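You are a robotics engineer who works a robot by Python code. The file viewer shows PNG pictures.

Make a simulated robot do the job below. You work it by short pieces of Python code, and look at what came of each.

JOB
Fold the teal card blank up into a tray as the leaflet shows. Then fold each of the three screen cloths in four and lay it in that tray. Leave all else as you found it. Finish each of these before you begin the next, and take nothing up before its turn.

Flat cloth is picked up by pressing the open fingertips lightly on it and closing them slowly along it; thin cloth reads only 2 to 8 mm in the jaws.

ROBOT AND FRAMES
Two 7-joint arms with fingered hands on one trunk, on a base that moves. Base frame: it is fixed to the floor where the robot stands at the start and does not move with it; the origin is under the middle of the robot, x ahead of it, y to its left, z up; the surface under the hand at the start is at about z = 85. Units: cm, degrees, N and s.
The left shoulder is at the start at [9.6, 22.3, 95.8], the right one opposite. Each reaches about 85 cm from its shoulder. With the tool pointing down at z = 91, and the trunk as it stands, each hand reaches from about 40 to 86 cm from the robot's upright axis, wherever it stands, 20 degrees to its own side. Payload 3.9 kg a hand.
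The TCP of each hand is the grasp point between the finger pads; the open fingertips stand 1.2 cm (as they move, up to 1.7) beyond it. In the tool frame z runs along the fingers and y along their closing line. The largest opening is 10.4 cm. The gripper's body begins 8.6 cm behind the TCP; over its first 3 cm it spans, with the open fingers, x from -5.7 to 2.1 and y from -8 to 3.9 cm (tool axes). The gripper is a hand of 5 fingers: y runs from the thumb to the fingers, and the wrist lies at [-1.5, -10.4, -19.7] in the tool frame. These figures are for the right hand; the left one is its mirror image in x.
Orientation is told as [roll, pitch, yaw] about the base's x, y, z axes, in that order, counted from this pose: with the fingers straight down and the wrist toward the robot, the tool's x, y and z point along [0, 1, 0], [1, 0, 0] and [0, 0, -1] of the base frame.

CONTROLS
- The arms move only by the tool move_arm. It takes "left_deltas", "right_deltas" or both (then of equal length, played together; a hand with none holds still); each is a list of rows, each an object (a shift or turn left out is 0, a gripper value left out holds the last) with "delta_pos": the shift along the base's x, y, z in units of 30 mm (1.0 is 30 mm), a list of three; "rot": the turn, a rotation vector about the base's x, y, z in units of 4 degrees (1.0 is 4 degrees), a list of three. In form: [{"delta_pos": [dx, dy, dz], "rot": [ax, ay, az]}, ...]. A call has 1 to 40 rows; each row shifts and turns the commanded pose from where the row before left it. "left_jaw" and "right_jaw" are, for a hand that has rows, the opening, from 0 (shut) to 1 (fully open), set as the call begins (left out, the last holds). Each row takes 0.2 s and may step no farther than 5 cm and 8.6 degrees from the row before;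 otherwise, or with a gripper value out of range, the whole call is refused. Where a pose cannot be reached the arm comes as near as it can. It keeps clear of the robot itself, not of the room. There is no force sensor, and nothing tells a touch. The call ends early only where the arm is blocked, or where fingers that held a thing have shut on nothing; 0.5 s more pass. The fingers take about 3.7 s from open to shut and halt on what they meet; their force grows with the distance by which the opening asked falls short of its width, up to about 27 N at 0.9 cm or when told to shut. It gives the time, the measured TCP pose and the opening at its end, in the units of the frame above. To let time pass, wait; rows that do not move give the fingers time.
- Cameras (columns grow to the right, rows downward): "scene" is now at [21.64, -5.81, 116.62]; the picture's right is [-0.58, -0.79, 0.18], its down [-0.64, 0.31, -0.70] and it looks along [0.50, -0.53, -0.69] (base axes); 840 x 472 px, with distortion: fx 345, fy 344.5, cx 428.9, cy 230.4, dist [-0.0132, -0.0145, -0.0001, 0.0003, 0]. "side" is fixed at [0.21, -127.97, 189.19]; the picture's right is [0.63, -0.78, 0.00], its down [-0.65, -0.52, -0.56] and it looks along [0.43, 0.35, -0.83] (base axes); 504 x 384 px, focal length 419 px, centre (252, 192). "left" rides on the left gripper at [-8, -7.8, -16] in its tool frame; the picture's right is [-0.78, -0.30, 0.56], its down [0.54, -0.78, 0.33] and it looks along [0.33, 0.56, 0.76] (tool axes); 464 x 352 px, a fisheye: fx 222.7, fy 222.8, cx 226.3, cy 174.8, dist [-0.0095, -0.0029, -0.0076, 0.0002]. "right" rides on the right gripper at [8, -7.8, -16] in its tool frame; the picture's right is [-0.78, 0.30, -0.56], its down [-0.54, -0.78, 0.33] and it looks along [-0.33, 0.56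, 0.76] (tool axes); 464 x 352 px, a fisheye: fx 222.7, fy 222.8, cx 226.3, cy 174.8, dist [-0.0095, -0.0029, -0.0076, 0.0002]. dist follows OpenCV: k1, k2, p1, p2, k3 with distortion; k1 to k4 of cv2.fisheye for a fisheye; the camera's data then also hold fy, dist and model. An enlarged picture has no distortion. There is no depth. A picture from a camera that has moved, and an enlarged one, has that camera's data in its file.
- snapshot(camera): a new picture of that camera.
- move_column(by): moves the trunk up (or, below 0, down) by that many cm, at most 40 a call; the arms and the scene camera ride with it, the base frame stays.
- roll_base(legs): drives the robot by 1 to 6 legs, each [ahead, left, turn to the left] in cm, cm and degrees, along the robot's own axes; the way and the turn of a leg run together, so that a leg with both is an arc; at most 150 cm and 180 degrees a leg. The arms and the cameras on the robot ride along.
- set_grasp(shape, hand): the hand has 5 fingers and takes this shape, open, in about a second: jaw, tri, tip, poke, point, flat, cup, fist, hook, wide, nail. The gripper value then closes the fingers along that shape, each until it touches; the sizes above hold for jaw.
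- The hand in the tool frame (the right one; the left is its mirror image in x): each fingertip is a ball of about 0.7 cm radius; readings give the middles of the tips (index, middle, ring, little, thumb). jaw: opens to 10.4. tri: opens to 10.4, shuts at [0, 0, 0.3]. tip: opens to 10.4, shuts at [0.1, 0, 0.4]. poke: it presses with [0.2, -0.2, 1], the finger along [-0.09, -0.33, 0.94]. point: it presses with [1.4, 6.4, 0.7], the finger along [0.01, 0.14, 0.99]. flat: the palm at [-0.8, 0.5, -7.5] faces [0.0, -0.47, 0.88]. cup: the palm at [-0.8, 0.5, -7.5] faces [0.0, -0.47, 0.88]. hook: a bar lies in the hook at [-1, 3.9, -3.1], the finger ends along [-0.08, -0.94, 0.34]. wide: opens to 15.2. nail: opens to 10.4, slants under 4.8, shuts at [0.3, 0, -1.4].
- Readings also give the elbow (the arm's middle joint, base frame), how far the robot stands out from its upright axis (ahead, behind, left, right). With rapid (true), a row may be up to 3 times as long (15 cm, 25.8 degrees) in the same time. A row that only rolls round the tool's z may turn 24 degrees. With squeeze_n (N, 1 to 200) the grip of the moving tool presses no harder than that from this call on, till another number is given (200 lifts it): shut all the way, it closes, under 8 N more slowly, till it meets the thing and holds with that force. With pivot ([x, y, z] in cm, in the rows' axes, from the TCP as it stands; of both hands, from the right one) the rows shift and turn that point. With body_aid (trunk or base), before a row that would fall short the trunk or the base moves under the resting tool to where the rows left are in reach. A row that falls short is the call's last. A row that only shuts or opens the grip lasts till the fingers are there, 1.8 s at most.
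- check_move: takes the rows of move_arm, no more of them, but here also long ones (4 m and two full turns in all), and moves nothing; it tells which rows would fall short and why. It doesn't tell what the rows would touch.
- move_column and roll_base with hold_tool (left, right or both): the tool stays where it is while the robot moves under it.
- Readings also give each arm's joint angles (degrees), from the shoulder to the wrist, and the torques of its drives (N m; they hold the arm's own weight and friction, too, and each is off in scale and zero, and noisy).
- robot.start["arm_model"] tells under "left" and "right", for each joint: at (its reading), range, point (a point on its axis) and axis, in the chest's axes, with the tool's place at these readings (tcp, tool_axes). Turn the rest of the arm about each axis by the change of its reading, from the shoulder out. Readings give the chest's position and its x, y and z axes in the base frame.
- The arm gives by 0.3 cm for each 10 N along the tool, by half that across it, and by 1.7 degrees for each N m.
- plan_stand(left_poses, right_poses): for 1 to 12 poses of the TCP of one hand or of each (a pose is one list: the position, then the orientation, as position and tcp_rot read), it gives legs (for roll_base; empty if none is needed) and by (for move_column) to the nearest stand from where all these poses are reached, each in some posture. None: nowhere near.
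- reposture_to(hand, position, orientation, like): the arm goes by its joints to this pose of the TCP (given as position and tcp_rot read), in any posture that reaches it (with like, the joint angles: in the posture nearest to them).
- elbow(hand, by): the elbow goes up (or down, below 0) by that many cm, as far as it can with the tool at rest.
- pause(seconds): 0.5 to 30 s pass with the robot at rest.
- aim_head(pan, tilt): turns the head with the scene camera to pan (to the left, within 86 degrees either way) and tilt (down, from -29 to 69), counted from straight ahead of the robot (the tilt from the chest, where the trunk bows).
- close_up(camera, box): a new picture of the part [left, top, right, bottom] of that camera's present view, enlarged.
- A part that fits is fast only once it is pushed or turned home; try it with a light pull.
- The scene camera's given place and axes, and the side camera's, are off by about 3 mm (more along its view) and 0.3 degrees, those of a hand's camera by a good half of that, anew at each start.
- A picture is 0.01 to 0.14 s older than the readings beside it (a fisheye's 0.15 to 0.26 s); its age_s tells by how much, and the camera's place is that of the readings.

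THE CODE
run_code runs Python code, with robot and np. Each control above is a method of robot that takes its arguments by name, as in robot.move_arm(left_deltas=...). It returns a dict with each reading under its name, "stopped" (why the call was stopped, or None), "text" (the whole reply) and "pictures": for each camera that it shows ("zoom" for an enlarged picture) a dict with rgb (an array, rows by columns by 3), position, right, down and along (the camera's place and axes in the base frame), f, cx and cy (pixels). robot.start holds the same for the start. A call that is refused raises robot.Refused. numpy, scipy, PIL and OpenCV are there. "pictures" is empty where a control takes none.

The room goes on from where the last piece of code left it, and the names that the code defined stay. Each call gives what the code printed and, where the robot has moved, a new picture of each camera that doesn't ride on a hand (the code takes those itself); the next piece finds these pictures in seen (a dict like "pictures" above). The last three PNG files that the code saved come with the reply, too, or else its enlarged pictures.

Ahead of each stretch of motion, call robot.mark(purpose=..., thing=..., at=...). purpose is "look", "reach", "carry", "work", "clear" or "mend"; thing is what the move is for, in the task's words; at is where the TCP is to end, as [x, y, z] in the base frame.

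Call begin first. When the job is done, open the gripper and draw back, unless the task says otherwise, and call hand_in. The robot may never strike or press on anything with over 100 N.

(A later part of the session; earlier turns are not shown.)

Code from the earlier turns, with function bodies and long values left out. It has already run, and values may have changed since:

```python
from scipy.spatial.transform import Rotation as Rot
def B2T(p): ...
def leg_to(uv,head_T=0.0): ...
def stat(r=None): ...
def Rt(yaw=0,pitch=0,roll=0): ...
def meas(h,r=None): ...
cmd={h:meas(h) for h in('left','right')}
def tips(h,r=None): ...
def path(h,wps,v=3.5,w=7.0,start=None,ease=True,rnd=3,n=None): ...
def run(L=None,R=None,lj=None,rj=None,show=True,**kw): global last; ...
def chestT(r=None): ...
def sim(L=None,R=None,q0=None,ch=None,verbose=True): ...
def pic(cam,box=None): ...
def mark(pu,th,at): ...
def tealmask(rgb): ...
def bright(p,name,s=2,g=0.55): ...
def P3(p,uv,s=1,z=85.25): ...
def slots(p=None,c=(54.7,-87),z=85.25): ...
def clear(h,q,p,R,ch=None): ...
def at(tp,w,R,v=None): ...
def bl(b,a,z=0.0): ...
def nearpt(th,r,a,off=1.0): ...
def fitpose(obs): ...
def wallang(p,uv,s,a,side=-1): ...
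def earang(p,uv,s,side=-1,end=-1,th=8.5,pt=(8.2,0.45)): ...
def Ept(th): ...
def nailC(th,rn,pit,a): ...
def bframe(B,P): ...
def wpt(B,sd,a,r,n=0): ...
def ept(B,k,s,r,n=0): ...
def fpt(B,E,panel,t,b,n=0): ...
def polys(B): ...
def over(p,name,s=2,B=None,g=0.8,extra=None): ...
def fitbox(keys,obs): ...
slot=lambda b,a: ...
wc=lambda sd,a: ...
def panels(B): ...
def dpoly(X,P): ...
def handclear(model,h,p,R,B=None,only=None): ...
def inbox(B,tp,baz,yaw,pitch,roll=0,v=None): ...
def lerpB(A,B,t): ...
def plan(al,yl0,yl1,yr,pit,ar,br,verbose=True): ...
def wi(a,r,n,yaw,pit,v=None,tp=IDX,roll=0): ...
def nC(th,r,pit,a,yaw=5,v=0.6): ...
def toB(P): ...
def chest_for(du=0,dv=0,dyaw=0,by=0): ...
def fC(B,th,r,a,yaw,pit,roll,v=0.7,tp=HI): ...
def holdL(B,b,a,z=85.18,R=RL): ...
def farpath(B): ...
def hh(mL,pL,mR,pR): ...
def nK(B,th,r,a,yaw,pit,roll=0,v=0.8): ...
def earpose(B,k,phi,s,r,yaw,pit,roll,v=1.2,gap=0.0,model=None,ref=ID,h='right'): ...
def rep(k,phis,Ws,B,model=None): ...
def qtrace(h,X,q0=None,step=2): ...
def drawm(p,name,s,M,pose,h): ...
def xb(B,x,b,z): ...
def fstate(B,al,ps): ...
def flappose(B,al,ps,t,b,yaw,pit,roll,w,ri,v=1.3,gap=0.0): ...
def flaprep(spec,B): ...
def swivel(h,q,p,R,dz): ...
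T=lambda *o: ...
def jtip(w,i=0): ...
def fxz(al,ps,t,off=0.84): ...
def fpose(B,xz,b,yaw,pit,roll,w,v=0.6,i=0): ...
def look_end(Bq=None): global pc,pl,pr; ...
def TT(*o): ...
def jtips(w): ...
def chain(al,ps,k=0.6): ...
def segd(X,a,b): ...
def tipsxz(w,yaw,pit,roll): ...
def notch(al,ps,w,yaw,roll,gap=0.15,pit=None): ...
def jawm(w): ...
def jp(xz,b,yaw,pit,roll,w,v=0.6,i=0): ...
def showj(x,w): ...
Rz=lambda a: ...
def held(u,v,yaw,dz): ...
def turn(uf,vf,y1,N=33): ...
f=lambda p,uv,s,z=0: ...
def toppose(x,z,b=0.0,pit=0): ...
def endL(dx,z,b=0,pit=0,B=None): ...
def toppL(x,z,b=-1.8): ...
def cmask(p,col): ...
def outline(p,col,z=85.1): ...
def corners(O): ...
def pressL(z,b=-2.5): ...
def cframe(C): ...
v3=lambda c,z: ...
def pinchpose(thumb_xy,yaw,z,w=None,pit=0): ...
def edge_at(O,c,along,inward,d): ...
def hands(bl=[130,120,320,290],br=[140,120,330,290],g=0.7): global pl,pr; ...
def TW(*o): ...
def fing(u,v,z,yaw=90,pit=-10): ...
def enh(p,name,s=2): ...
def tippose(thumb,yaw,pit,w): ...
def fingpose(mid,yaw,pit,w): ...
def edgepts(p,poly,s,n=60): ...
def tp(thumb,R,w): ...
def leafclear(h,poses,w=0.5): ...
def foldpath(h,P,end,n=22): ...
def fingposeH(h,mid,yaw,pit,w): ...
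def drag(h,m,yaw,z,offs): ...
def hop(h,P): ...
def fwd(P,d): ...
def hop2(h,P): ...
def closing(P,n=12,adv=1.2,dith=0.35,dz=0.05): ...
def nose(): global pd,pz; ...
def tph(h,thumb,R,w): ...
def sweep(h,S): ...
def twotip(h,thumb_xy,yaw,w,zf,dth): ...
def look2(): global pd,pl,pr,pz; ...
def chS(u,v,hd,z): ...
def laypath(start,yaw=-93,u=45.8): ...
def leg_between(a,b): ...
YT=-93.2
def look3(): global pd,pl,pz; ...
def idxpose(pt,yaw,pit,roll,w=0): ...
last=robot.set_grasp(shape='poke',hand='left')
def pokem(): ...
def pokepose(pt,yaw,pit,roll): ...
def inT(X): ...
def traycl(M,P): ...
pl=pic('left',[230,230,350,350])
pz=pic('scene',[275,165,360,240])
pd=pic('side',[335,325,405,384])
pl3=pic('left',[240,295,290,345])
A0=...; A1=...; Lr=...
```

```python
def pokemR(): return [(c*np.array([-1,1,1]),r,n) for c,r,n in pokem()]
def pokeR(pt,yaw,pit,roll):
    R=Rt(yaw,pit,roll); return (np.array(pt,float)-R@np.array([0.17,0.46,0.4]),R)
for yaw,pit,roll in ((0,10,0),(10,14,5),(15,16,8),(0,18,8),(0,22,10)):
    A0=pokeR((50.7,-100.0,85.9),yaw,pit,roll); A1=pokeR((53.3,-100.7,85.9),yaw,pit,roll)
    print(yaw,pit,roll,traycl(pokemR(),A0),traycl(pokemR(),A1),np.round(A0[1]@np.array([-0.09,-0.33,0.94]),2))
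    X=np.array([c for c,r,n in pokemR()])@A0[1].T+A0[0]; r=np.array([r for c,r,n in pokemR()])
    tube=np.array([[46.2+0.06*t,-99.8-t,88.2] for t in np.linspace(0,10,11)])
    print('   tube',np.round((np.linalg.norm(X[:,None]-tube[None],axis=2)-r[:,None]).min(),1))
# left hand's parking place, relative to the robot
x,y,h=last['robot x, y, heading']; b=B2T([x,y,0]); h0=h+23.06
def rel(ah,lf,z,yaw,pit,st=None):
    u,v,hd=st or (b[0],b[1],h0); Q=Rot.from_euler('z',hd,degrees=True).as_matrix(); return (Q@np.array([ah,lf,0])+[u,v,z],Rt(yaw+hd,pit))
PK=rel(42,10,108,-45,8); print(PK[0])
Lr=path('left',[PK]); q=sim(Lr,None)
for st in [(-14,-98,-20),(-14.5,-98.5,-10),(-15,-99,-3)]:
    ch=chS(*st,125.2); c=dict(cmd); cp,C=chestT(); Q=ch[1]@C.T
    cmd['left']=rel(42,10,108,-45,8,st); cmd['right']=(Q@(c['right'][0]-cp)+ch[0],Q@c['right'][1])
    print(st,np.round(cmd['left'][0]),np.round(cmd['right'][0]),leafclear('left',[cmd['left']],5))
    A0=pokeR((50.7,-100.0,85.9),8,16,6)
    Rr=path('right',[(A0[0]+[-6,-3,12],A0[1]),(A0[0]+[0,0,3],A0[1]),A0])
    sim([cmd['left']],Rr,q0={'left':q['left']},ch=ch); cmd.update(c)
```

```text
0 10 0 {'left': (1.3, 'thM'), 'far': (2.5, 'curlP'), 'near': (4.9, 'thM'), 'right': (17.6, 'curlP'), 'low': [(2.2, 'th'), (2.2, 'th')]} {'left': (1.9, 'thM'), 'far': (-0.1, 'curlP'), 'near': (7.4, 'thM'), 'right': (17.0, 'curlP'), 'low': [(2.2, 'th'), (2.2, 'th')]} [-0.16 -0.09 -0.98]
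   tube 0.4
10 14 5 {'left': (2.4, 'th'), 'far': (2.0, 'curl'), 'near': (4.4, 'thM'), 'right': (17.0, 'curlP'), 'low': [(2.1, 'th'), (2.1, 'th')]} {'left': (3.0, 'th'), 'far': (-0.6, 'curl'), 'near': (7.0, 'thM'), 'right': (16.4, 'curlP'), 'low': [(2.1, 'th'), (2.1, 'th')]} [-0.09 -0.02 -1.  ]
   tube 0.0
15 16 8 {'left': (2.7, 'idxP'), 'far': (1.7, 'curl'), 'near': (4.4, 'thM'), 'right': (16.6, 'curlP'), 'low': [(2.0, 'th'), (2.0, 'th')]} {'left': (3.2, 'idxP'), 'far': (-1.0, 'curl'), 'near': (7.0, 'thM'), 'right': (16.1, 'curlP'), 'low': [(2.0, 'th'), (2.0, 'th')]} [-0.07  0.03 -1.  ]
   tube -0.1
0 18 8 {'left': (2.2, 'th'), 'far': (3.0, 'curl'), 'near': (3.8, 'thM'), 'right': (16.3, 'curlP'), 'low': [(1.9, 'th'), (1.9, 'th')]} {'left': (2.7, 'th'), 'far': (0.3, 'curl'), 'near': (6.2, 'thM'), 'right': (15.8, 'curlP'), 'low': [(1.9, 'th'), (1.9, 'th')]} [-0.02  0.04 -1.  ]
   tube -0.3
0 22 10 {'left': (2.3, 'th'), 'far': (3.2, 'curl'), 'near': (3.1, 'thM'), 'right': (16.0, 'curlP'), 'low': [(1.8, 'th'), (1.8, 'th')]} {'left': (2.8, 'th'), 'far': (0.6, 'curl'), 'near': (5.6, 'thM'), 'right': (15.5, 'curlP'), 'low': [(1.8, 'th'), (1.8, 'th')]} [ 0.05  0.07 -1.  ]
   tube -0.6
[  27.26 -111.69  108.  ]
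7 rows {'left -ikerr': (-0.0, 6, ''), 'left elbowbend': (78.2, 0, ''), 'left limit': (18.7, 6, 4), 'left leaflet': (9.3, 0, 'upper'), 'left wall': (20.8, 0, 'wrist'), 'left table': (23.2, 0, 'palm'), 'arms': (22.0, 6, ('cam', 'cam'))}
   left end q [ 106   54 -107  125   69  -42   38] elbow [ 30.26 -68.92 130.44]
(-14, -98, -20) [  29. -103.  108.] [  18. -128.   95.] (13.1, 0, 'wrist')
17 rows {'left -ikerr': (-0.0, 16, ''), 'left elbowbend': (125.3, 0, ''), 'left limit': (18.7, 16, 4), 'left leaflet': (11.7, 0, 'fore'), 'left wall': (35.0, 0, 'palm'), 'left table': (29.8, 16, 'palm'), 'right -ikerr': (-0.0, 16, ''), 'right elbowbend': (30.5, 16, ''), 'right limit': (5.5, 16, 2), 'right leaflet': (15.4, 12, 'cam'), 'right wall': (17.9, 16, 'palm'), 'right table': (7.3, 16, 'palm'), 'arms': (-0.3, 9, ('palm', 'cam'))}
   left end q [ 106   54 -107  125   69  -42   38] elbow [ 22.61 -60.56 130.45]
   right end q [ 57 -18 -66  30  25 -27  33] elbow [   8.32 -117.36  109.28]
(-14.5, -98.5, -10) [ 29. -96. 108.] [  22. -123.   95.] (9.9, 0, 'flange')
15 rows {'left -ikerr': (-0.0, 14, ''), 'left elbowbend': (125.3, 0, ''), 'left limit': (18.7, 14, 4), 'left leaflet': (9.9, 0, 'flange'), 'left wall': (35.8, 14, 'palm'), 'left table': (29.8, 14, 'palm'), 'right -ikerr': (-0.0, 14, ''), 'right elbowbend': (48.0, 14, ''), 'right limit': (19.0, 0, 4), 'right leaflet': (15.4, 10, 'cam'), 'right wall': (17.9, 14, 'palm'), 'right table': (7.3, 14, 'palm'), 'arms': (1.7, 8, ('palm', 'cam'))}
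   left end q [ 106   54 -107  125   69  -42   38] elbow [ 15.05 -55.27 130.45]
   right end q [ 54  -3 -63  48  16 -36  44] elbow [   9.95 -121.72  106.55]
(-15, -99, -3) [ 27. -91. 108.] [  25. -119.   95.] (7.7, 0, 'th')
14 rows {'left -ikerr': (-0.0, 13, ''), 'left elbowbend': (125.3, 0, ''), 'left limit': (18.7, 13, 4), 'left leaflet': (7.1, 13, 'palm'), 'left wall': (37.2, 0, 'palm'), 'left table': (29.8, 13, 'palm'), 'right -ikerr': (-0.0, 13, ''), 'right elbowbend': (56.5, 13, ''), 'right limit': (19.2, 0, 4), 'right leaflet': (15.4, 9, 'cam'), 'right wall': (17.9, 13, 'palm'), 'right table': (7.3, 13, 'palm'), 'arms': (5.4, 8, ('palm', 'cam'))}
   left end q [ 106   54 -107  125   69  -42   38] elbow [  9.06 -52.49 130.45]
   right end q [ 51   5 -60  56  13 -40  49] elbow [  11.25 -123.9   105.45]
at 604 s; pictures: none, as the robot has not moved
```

```python
for yaw,pit,roll in ((-10,12,8),(-10,15,10),(-15,12,10)):
    A0=pokeR((50.7,-100.0,85.9),yaw,pit,roll); A1=pokeR((53.3,-100.7,85.9),yaw,pit,roll)
    X=np.array([c for c,r,n in pokemR()])@A0[1].T+A0[0]; r=np.array([r for c,r,n in pokemR()])
    print(yaw,pit,roll,traycl(pokemR(),A0)['left'],traycl(pokemR(),A1)['far'],np.round(A0[1]@np.array([-0.09,-0.33,0.94]),2),'tube',np.round((np.linalg.norm(X[:,None]-tube[None],axis=2)-r[:,None]).min(),1))
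for pk in [(44,22,120,-25,25),(46,20,120,-20,30)]:
    Lr=path('left',[rel(*pk)]); q=sim(Lr,None)
    for st in [(-14,-98,-20),(-15,-99,-3)]:
        ch=chS(*st,125.2); c=dict(cmd); cp,C=chestT(); Q=ch[1]@C.T
        cmd['left']=rel(*pk,st); cmd['right']=(Q@(c['right'][0]-cp)+ch[0],Q@c['right'][1])
        print(st,np.round(cmd['left'][0]),np.round(cmd['right'][0]),leafclear('left',[cmd['left']],5))
        A0=pokeR((50.7,-100.0,85.9),-10,14,10)
        Rr=path('right',[(A0[0]+[-6,-3,12],A0[1]),(A0[0]+[0,0,3],A0[1]),A0])
        sim([cmd['left']],Rr if st[2]>-5 else None,q0={'left':q['left']},ch=ch); cmd.update(c)
```

```text
-10 12 8 (1.2, 'thM') (0.3, 'curl') [-0.12  0.06 -0.99] tube 0.4
-10 15 10 (1.4, 'thM') (0.5, 'curl') [-0.06  0.09 -0.99] tube 0.1
-15 12 10 (0.9, 'thM') (0.5, 'curl') [-0.1   0.1  -0.99] tube 0.5
10 rows {'left -ikerr': (-0.0, 9, ''), 'left elbowbend': (77.4, 0, ''), 'left limit': (12.5, 9, 4), 'left leaflet': (9.3, 0, 'upper'), 'left wall': (20.3, 0, 'wrist'), 'left table': (23.6, 0, 'palm'), 'arms': (29.0, 0, ('cam', 'cam'))}
   left end q [ 116   78 -100  131   67  -46   43] elbow [ 23.44 -57.1  128.71]
(-14, -98, -20) [ 35. -92. 120.] [  18. -128.   95.] (12.5, 0, 'th')
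1 rows {'left -ikerr': (-0.0, 0, ''), 'left elbowbend': (131.5, 0, ''), 'left limit': (12.5, 0, 4), 'left leaflet': (15.2, 0, 'palm'), 'left wall': (31.9, 0, 'palm'), 'left table': (34.7, 0, 'upper'), 'arms': (33.6, 0, ('upper', 'upper'))}
   left end q [ 116   78 -100  131   67  -46   43] elbow [ 13.4  -50.48 128.72]
(-15, -99, -3) [ 30. -79. 120.] [  25. -119.   95.] (6.3, 0, 'th')
14 rows {'left -ikerr': (-0.0, 13, ''), 'left elbowbend': (131.5, 13, ''), 'left limit': (12.5, 0, 4), 'left leaflet': (14.7, 0, 'palm'), 'left wall': (38.1, 13, 'palm'), 'left table': (37.3, 0, 'upper'), 'right -ikerr': (-0.0, 13, ''), 'right elbowbend': (54.9, 13, ''), 'right limit': (19.0, 0, 4), 'right leaflet': (13.3, 9, 'cam'), 'right wall': (18.6, 13, 'palm'), 'right table': (7.0, 13, 'palm'), 'arms': (19.9, 8, ('palm', 'cam'))}
   left end q [ 116   78 -100  131   67  -46   43] elbow [ -2.69 -45.55 128.72]
   right end q [ 51   1 -61  55   2 -51  71] elbow [  11.4  -121.48  105.48]
11 rows {'left -ikerr': (-0.0, 10, ''), 'left elbowbend': (77.1, 0, ''), 'left limit': (10.7, 10, 4), 'left leaflet': (9.3, 0, 'upper'), 'left wall': (20.2, 0, 'wrist'), 'left table': (23.5, 0, 'palm'), 'arms': (28.8, 2, ('cam', 'cam'))}
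   left end q [111  73 -98 133  49 -48  60] elbow [ 25.28 -59.3  129.05]
(-14, -98, -20) [ 36. -95. 120.] [  18. -128.   95.] (14.4, 0, 'th')
1 rows {'left -ikerr': (-0.0, 0, ''), 'left elbowbend': (133.3, 0, ''), 'left limit': (10.7, 0, 4), 'left leaflet': (15.2, 0, 'flange'), 'left wall': (31.7, 0, 'palm'), 'left table': (34.7, 0, 'upper'), 'arms': (30.4, 0, ('cam', 'cam'))}
   left end q [111  73 -98 133  49 -48  60] elbow [ 15.68 -52.25 129.07]
(-15, -99, -3) [ 32. -81. 120.] [  25. -119.   95.] (6.2, 0, 'th')
14 rows {'left -ikerr': (-0.0, 13, ''), 'left elbowbend': (133.3, 13, ''), 'left limit': (10.7, 0, 4), 'left leaflet': (13.9, 13, 'palm'), 'left wall': (37.3, 13, 'palm'), 'left table': (37.1, 0, 'upper'), 'right -ikerr': (-0.0, 13, ''), 'right elbowbend': (54.9, 13, ''), 'right limit': (19.0, 0, 4), 'right leaflet': (13.3, 9, 'cam'), 'right wall': (18.6, 13, 'palm'), 'right table': (7.0, 13, 'palm'), 'arms': (18.0, 8, ('palm', 'cam'))}
   left end q [111  73 -98 133  49 -48  60] elbow [  0.01 -46.57 129.07]
   right end q [ 51   1 -61  55   2 -51  71] elbow [  11.4  -121.48  105.48]
at 604 s; pictures: none, as the robot has not moved
```

```python
Lr=path('left',[rel(47,21,120.5,-25,15)]); sim(Lr,None)
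mark('clear','blue screen cloth',Lr[-1][0])
run(Lr,None)
mark('mend','blue screen cloth',(53.3,-100.7,86.3))
last=robot.roll_base(legs=[leg_to([-15,-99],-2)])
for h in cmd: cmd[h]=meas(h)
last=robot.set_grasp(shape='poke',hand='right')
stat(); print(last['right_fingertips'])
pz=pic('scene',[370,125,500,215]); bright(pz,'a.png',1.7,0.7)
```

```text
9 rows {'left -ikerr': (-0.0, 8, ''), 'left elbowbend': (77.1, 0, ''), 'left limit': (24.2, 8, 4), 'left leaflet': (9.4, 0, 'upper'), 'left wall': (20.2, 0, 'wrist'), 'left table': (23.7, 0, 'palm'), 'arms': (29.0, 0, ('cam', 'cam'))}
   left end q [ 120   66 -102  120   80  -52   36] elbow [ 26.36 -61.78 132.31]
t 606.4 chest [-15.83 -96.2  125.21]
  left [  37.29 -104.96  120.49] err [-0.08  0.13 -0.01] [-0.12 -0.19  0.13] w 0.0 elb [ 26.15 -61.69 132.  ] q [ 119   67 -100  120   80  -53   36] tq [13.26 -2.7   9.56 -0.95]
  right [  11.29 -134.05   94.89] err [-0.03  0.16  0.07] [-0.11 -0.09  0.  ] w 6.05 elb [ -26.55 -146.72  111.2 ] q [ 42  56 -55 126  43 -69  38] tq [10.77  4.91  5.56  2.98]
t 609.9 stopped None base [-14.85 -99.1 ] -2.4 chest [-17.78 -98.98 125.21]
  left [ 32.72 -80.23 120.5 ] [  0.1  -15.2  -27.74] w 0.0 poke elbow [  1.62 -48.22 132.  ] q [ 118.7   66.8 -100.4  119.9   79.7  -53.1   35.9]
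  right [  24.54 -118.4    94.89] [-0.2   0.2  22.26] w 0.0 poke elbow [  -2.   -148.23  111.2 ] q [ 41.7  55.7 -55.2 126.3  42.8 -68.7  38.3]
[[0.23, 0.21, 0.4], [-0.89, -0.29, -4.45], [-2.51, -0.77, -4.89], [-3.83, -0.94, -5.65], [1.12, 0.18, -3.88]]
at 610 s; pictures: scene, side, a.png
```

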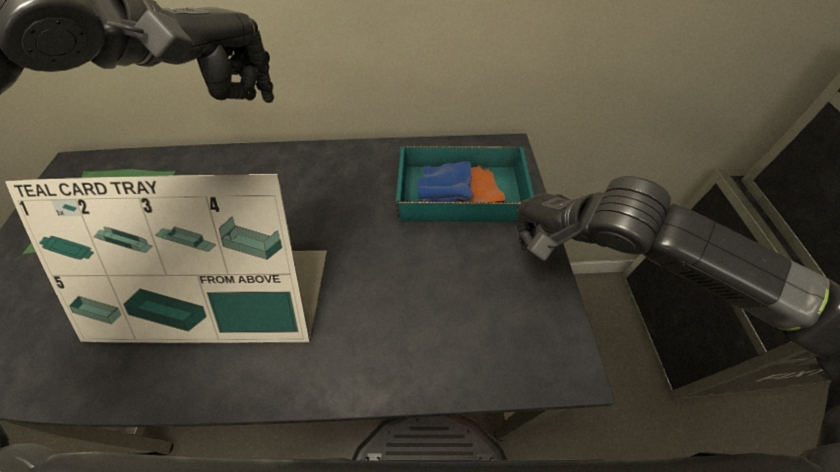

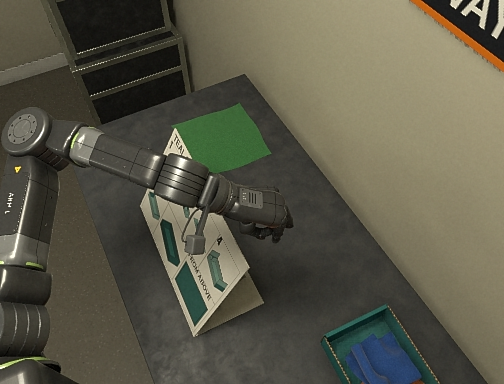

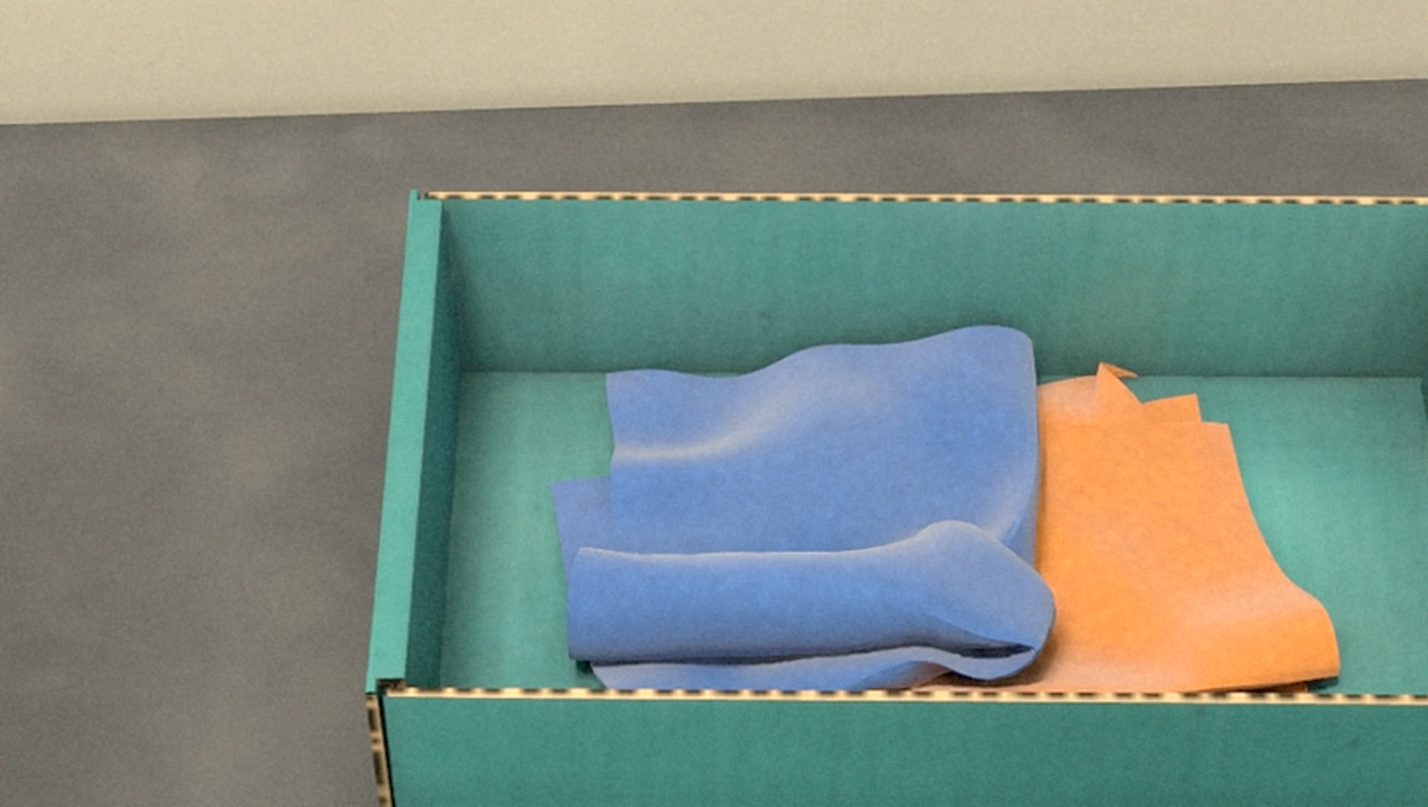

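```python
for n,uv,z in [('inner',(551,481),85.35),('inner far edge',(610,476),85.35),('outer edge',(611,520),85.45),('inner edge',(565,560),85.35),('outerTop',(607,374),85.3),('wall corner',(463,371),85.25)]:
    print(n,np.round(P3(pz,uv,1.7,z),2))
def pokeR(pt,yaw,pit,roll):
    R=Rt(yaw,pit,roll); return (np.array(pt,float)-R@np.array([0.23,0.21,0.4]),R)
A0=pokeR((50.65,-99.95,85.85),-10,14,10)
Rr=path('right',[(A0[0]+[-10,-5,13],Rt(0,10,6),3.2),(A0[0]+[-0.5,-0.3,6.5],A0[1],2.5),(A0[0]+[0,0,2],A0[1],1.4),(A0[0],A0[1],0.5)])
sim(None,Rr); print([min(traycl(pokemR(),P)[k] for P in Rr) for k in ('left','far','near')])
run(None,Rr)
print(tips('right')[0],last['right_fingertips'][0])
pr=pic('right',[130,120,310,300]); bright(pr,'b.png',2,0.6)
pd=pic('side',[335,315,405,384]); bright(pd,'c.png',1.6,0.7)
```

```text
inner [ 51.56 -99.08  85.35]
inner far edge [  51.68 -100.7    85.35]
outer edge [  49.92 -100.67   85.45]
inner edge [ 48.6  -99.38  85.35]
outerTop [  55.73 -100.76   85.3 ]
wall corner [ 56.1  -96.71  85.25]
21 rows {'right -ikerr': (-0.0, 20, ''), 'right elbowbend': (53.8, 20, ''), 'right limit': (18.9, 0, 4), 'right leaflet': (13.7, 10, 'cam'), 'right wall': (18.4, 20, 'palm'), 'right table': (7.0, 20, 'palm'), 'arms': (19.0, 8, ('palm', 'cam'))}
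   right end q [ 52   1 -61  54   2 -51  71] elbow [  11.46 -121.34  105.73]
[(1.4, 'thM'), (2.9, 'curl'), (2.6, 'idx')]
t 614.4 chest [-17.67 -98.81 125.17]
  left [ 32.77 -80.14 120.47] err [ 0.09  0.08 -0.04] [-0.09  0.04 -0.03] w 0.0 elb [  1.62 -48.22 132.  ] q [ 119   67 -100  120   80  -53   36] tq [13.45 -2.27  9.22 -0.9 ]
  right [  50.36 -100.11   86.19] err [0.04 0.08 0.05] [-0.3  -0.05 -0.01] w 0.0 elb [  11.42 -121.54  105.6 ] q [ 52   1 -61  54   2 -52  70] tq [15.48 -2.41  3.1   3.77]
[ 50.52 -99.89  85.96] [0.2, 0.06, 0.29]
at 614 s; pictures: scene, side, b.png, c.png
```

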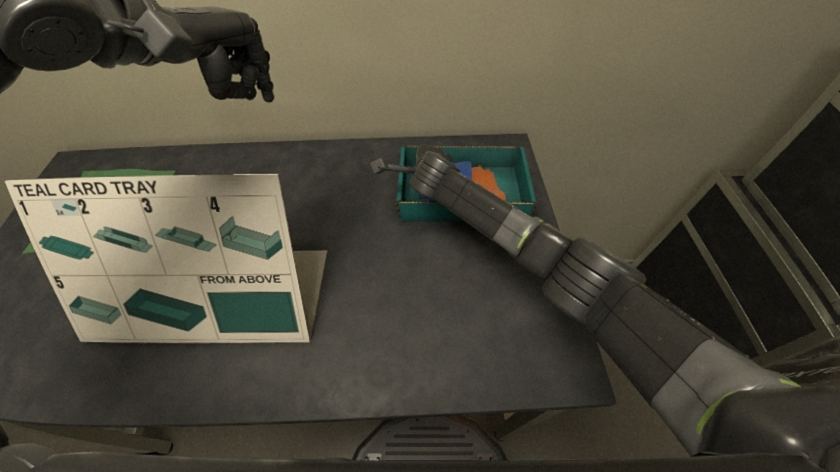

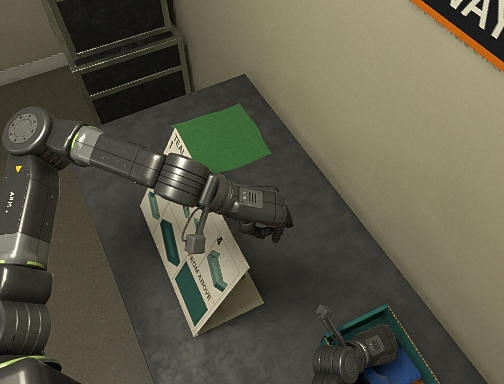

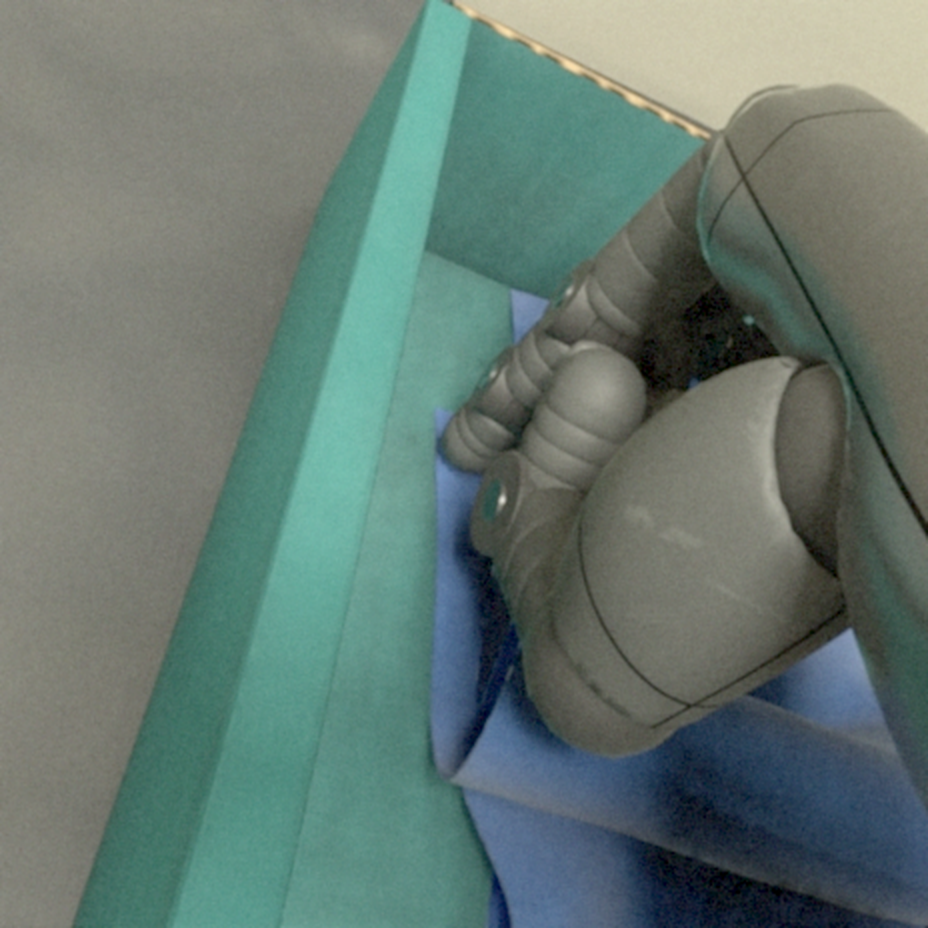

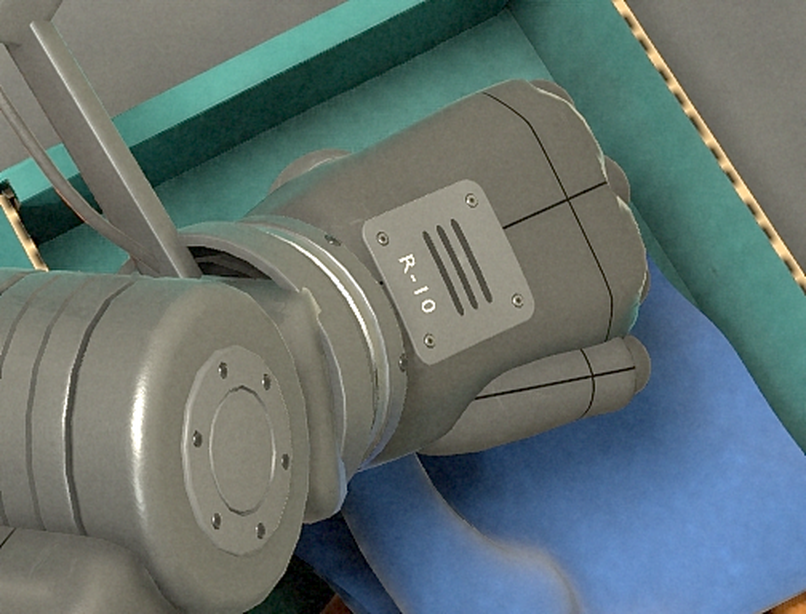

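```python
A1=pokeR((53.4,-100.4,85.72),-10,15,10)
Rr=path('right',[(A0[0]+[0.05,0,-0.13],A0[1],0.1),(A1[0],A1[1],0.45)])
run(None,Rr)
print(tips('right')[0],last['right_fingertips'][0])
pr=pic('right',[130,120,310,300]); bright(pr,'b.png',2,0.6)
pd=pic('side',[335,315,405,384]); bright(pd,'c.png',1.6,0.7)
```

```text
t 617.1 chest [-17.74 -98.8  125.2 ]
  left [ 32.76 -80.14 120.47] err [ 0.09  0.08 -0.04] [-0.09  0.04 -0.03] w 0.0 elb [  1.62 -48.22 132.  ] q [ 119   67 -100  120   80  -53   36] tq [13.81 -1.77  9.01 -0.93]
  right [  53.1  -100.59   86.18] err [0.04 0.05 0.17] [-0.13 -0.18  0.03] w 0.0 elb [  12.95 -120.02  107.9 ] q [ 57  -2 -65  44   5 -44  72] tq [15.4  -1.85  2.67  2.31]
[  53.43 -100.34   85.94] [0.24, 0.21, 0.35]
at 617 s; pictures: scene, side, b.png, c.png
```

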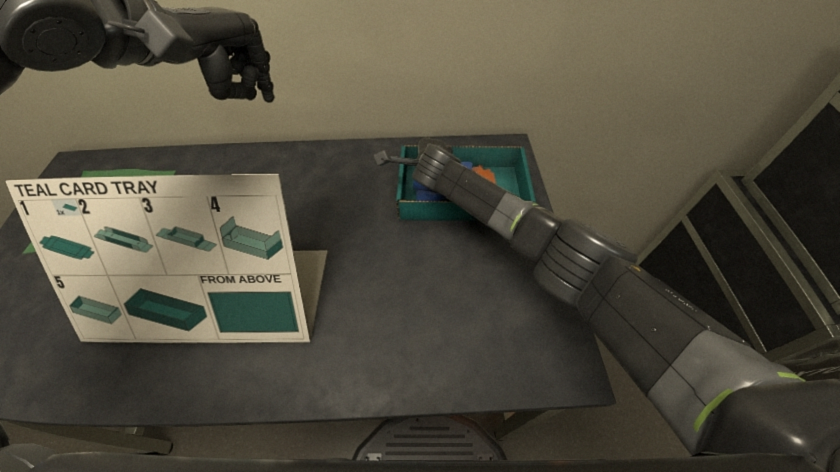

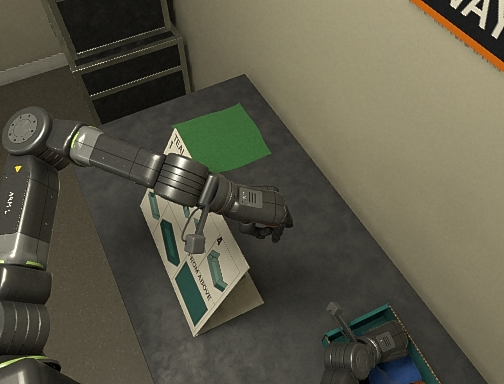

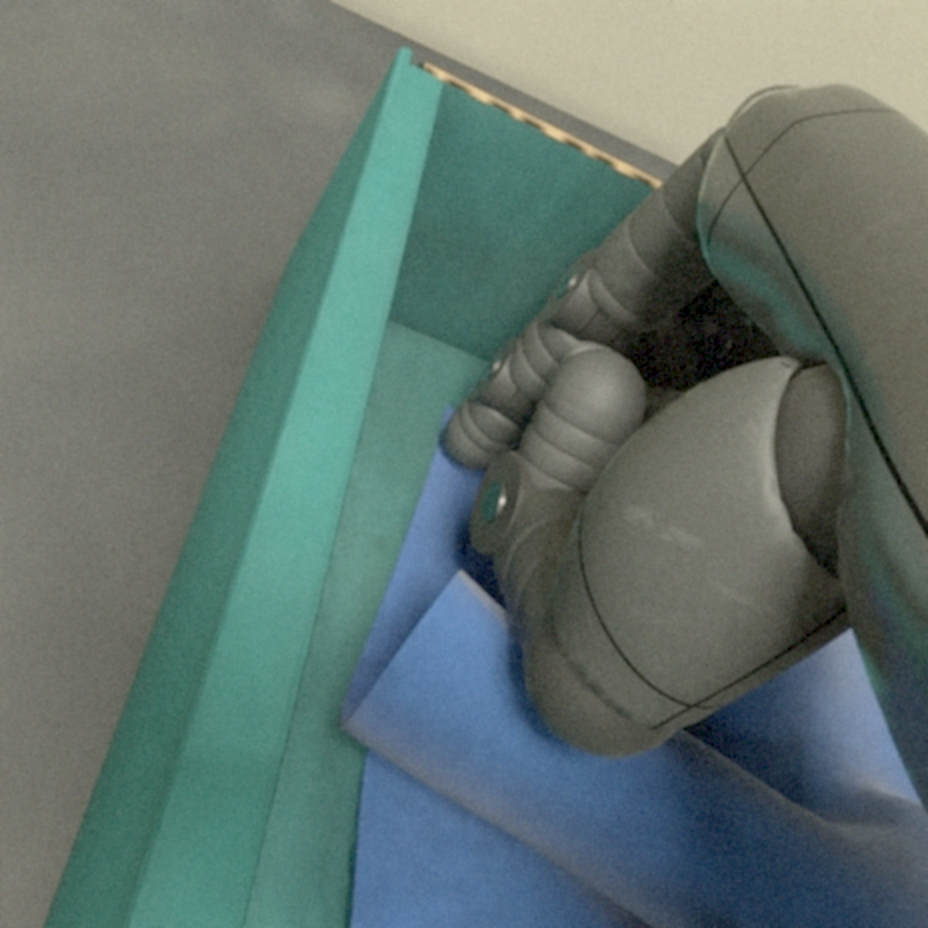

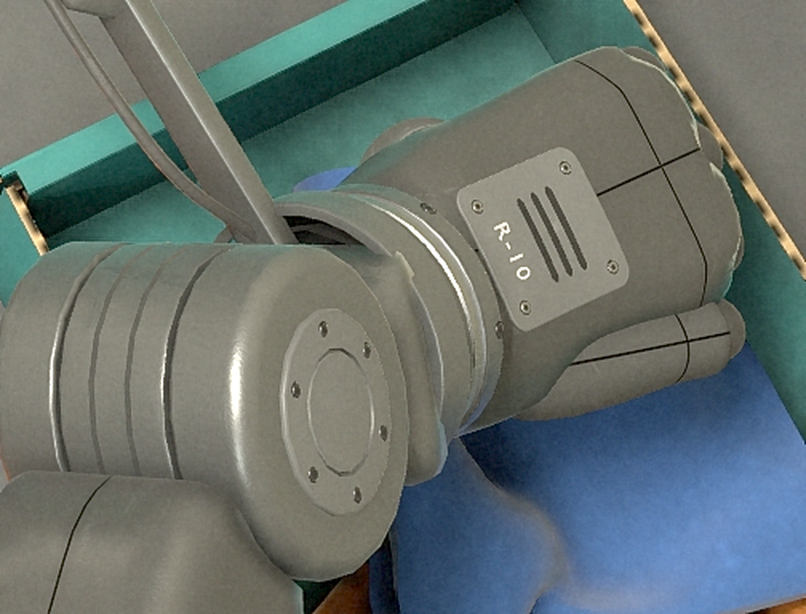

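```python
Rr=path('right',[(A1[0]+[0,0,2.5],A1[1],0.9),(A1[0]+[-1.5,-1,8],A1[1],2),((41,-113,99),Rt(10,10,0),3)])
sim(None,Rr)
mark('clear','blue screen cloth',Rr[-1][0])
run(None,Rr)
pz=pic('scene',[390,135,500,215]); bright(pz,'a.png',1.6,0.7)
pr=pic('right',[40,60,240,260]); bright(pr,'b.png',2,0.6)
pd=pic('side',[335,320,420,384]); bright(pd,'c.png',1.6,0.7)
```

```text
14 rows {'right -ikerr': (-0.0, 13, ''), 'right elbowbend': (43.6, 0, ''), 'right limit': (21.8, 0, 2), 'right leaflet': (15.8, 6, 'cam'), 'right wall': (15.8, 2, 'palm'), 'right table': (7.2, 0, 'palm'), 'arms': (21.5, 7, ('palm', 'cam'))}
   right end q [ 58  35 -62 100  33 -67  47] elbow [   8.41 -139.64  111.53]
t 621.5 chest [-17.68 -98.94 125.16]
  left [ 32.78 -80.19 120.47] err [ 0.11  0.03 -0.04] [-0.04  0.13 -0.03] w 0.0 elb [  1.62 -48.22 131.9 ] q [ 119   67 -100  120   80  -53   36] tq [13.42 -2.16  9.26 -0.82]
  right [  41.   -113.09   99.11] err [ 0.   -0.09  0.11] [ 0.   -0.   -0.24] w 0.0 elb [   8.55 -139.82  111.3 ] q [ 58  35 -62 100  33 -68  47] tq [15.85  1.83  5.95  2.53]
at 621 s; pictures: scene, side, a.png, b.png, c.png
```

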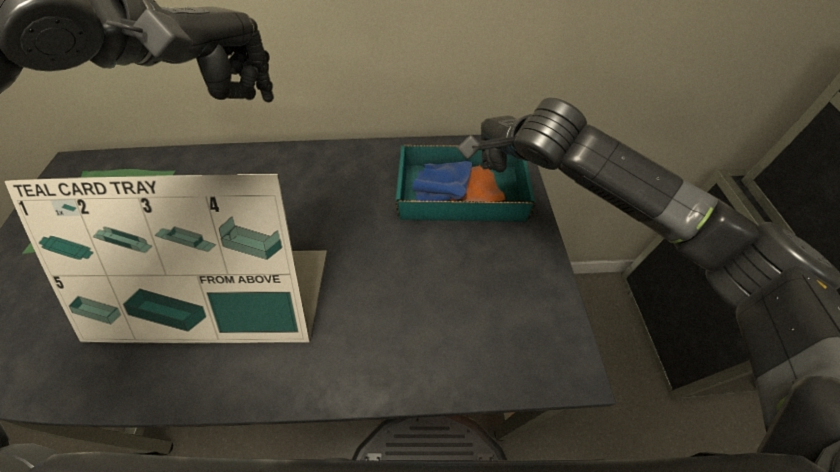

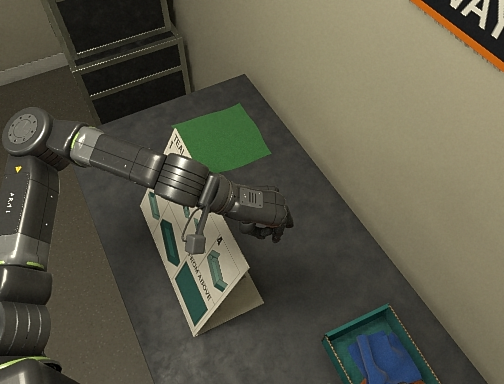

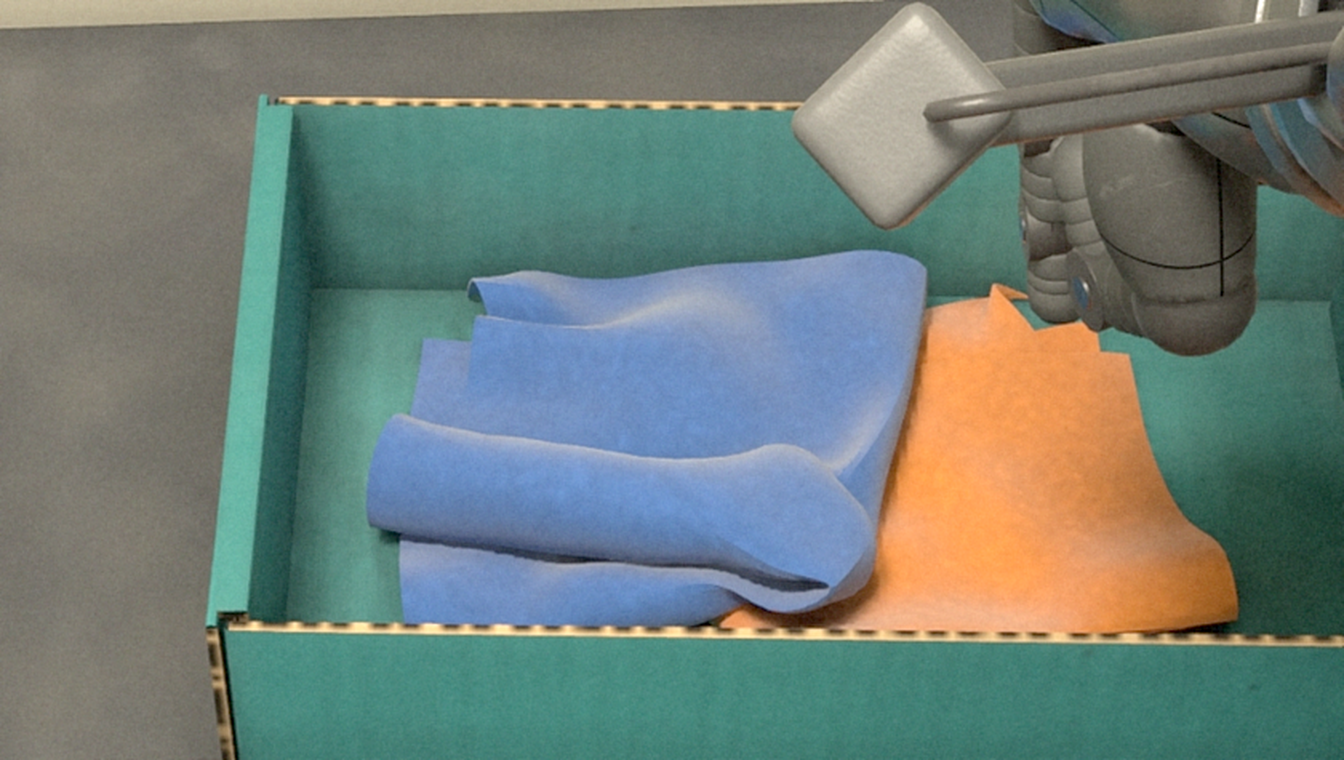

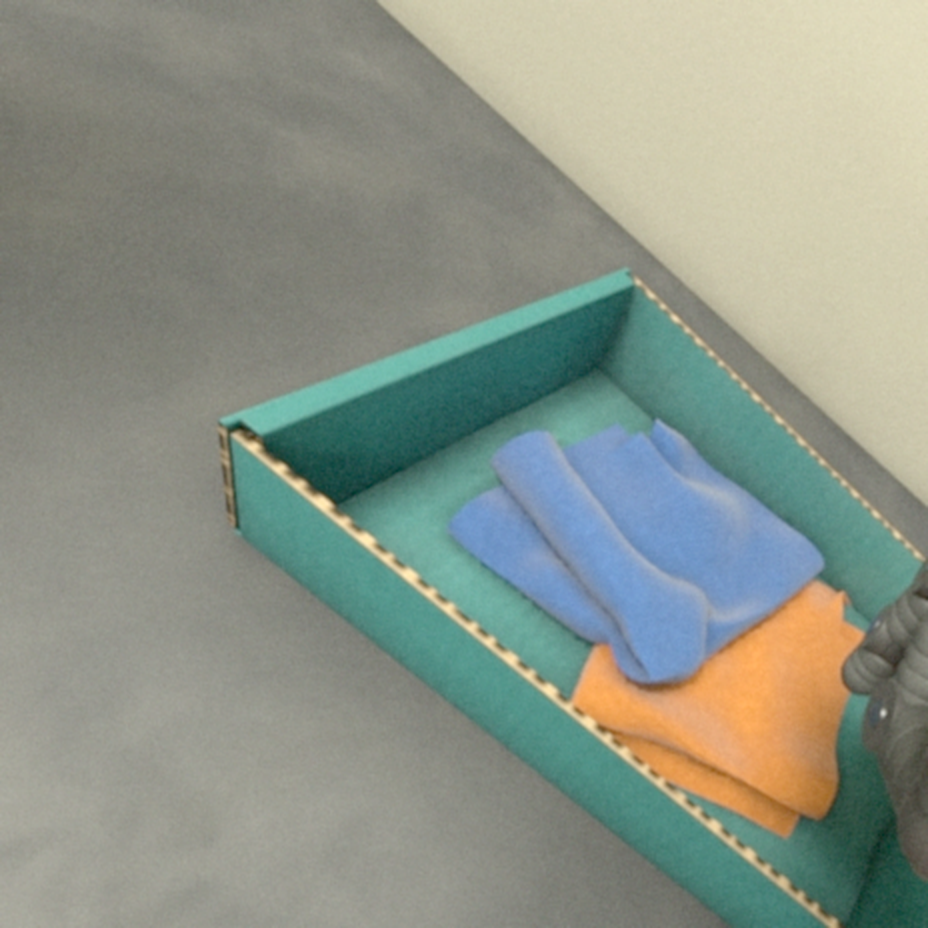

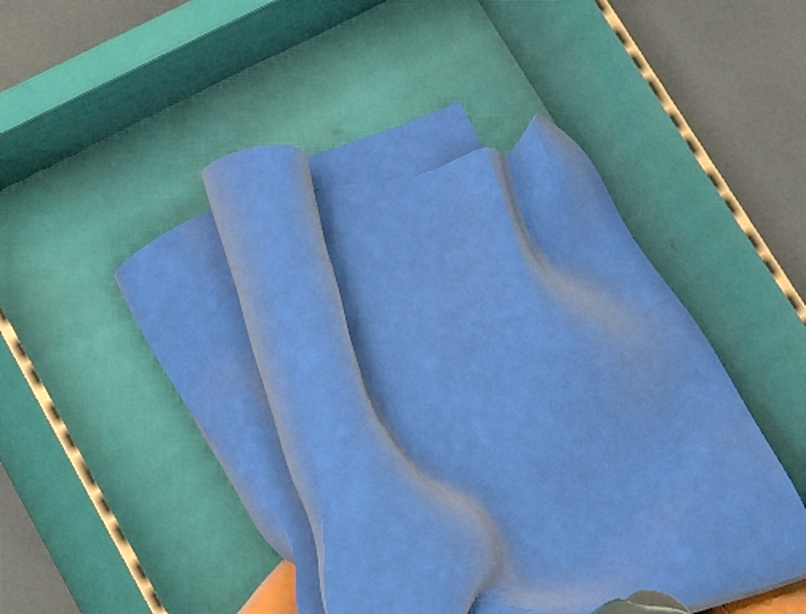

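```python
print('inner1',TW((pz,(423,339),1.6),(pd,(461,101),1.6)))
print('outerTop',TW((pz,(478,300),1.6),(pd,(538,115),1.6)))
print('flap top end',TW((pz,(400,415),1.6),(pd,(303,150),1.6)))
print('flap near end',TW((pz,(370,522),1.6),(pd,(204,172),1.6)))
print('lower nose',TW((pd,(115,272),1.6),(pr,(448,525),2)))
for a in [(500,436),(600,450),(700,460),(780,445)]:
    best=min(((TW((pz,a,1.6),(pd,b,1.6))[1].max(),b) for b in [tuple(np.array(p)+(np.array(q)-np.array(p))*s) for p,q in (((305,150),(330,270)),((330,270),(365,390)),((365,390),(420,470)),((420,470),(480,510))) for s in np.linspace(0,1,15)]),key=lambda t:t[0])
    print(a,TW((pz,a,1.6),(pd,best[1],1.6)))
```

```text
inner1 (array([ 54.15, -99.63,  85.42]), array([0.02, 0.02]))
outerTop (array([  55.68, -100.99,   85.34]), array([0.13, 0.13]))
flap top end (array([ 48.84, -98.98,  88.02]), array([0.02, 0.02]))
flap near end (array([ 46.89, -98.1 ,  86.33]), array([0.03, 0.03]))
lower nose (array([ 43.53, -99.  ,  86.13]), array([0., 0.]))
(500, 436) (array([  47.71, -101.35,   88.34]), array([0.03, 0.03]))
(600, 450) (array([  46.63, -103.79,   88.83]), array([0.04, 0.04]))
(700, 460) (array([  46.59, -106.16,   88.42]), array([0.01, 0.01]))
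(780, 445) (array([  47.34, -108.02,   88.14]), array([0.19, 0.19]))
at 621 s; pictures: none, as the robot has not moved
```

```python
S0=pokeR((50.6,-101.9,87.7),-5,2,6); S1=pokeR((46.5,-101.9,87.9),-5,-5,6); S2=pokeR((44.2,-101.9,87.65),-5,-12,6)
Rr=path('right',[(S0[0]+[-0.5,-1.5,7],S0[1],3),(S0[0]+[0,0,2],S0[1],1.6),(S0[0],S0[1],0.9),(S1[0],S1[1],0.7),(S2[0],S2[1],0.6),(S2[0]+[0,0,3],S2[1],1.0),(S2[0]+[-0.5,-2,8],Rt(0,0,4),2),((39,-113,100),Rt(10,10,0),3)])
sim(None,Rr); print([min(traycl(pokemR(),P)[k] for P in Rr) for k in ('left','far','near')])
mark('mend','blue screen cloth',S2[0])
run(None,Rr)
pz=pic('scene',[390,135,500,215]); bright(pz,'a.png',1.6,0.7)
pr=pic('right',[80,100,240,260]); bright(pr,'b.png',2,0.6)
pd=pic('side',[335,320,420,384]); bright(pd,'c.png',1.6,0.7)
```

```text
31 rows {'right -ikerr': (-0.0, 30, ''), 'right elbowbend': (49.8, 10, ''), 'right limit': (25.7, 10, 2), 'right leaflet': (15.8, 24, 'cam'), 'right wall': (16.3, 9, 'palm'), 'right table': (9.4, 18, 'palm'), 'arms': (19.5, 25, ('palm', 'cam'))}
   right end q [ 57  37 -61 105  32 -71  48] elbow [   7.8  -140.43  111.25]
[(3.8, 'th'), (2.0, 'curl'), (2.3, 'thM')]
t 628.2 chest [-17.7  -98.93 125.26]
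  left [ 32.81 -80.18 120.45] err [ 0.13  0.05 -0.06] [-0.04  0.13 -0.03] w 0.0 elb [  1.62 -48.22 132.  ] q [ 119   67 -100  120   80  -53   36] tq [14.03 -2.29  8.93 -0.41]
  right [  39.02 -113.06  100.04] err [ 0.02 -0.06  0.04] [-0.25  0.26  0.13] w 0.0 elb [   7.88 -140.54  111.3 ] q [ 58  36 -61 105  33 -71  48] tq [15.16  1.82  6.14  2.47]
at 628 s; pictures: scene, side, a.png, b.png, c.png
```

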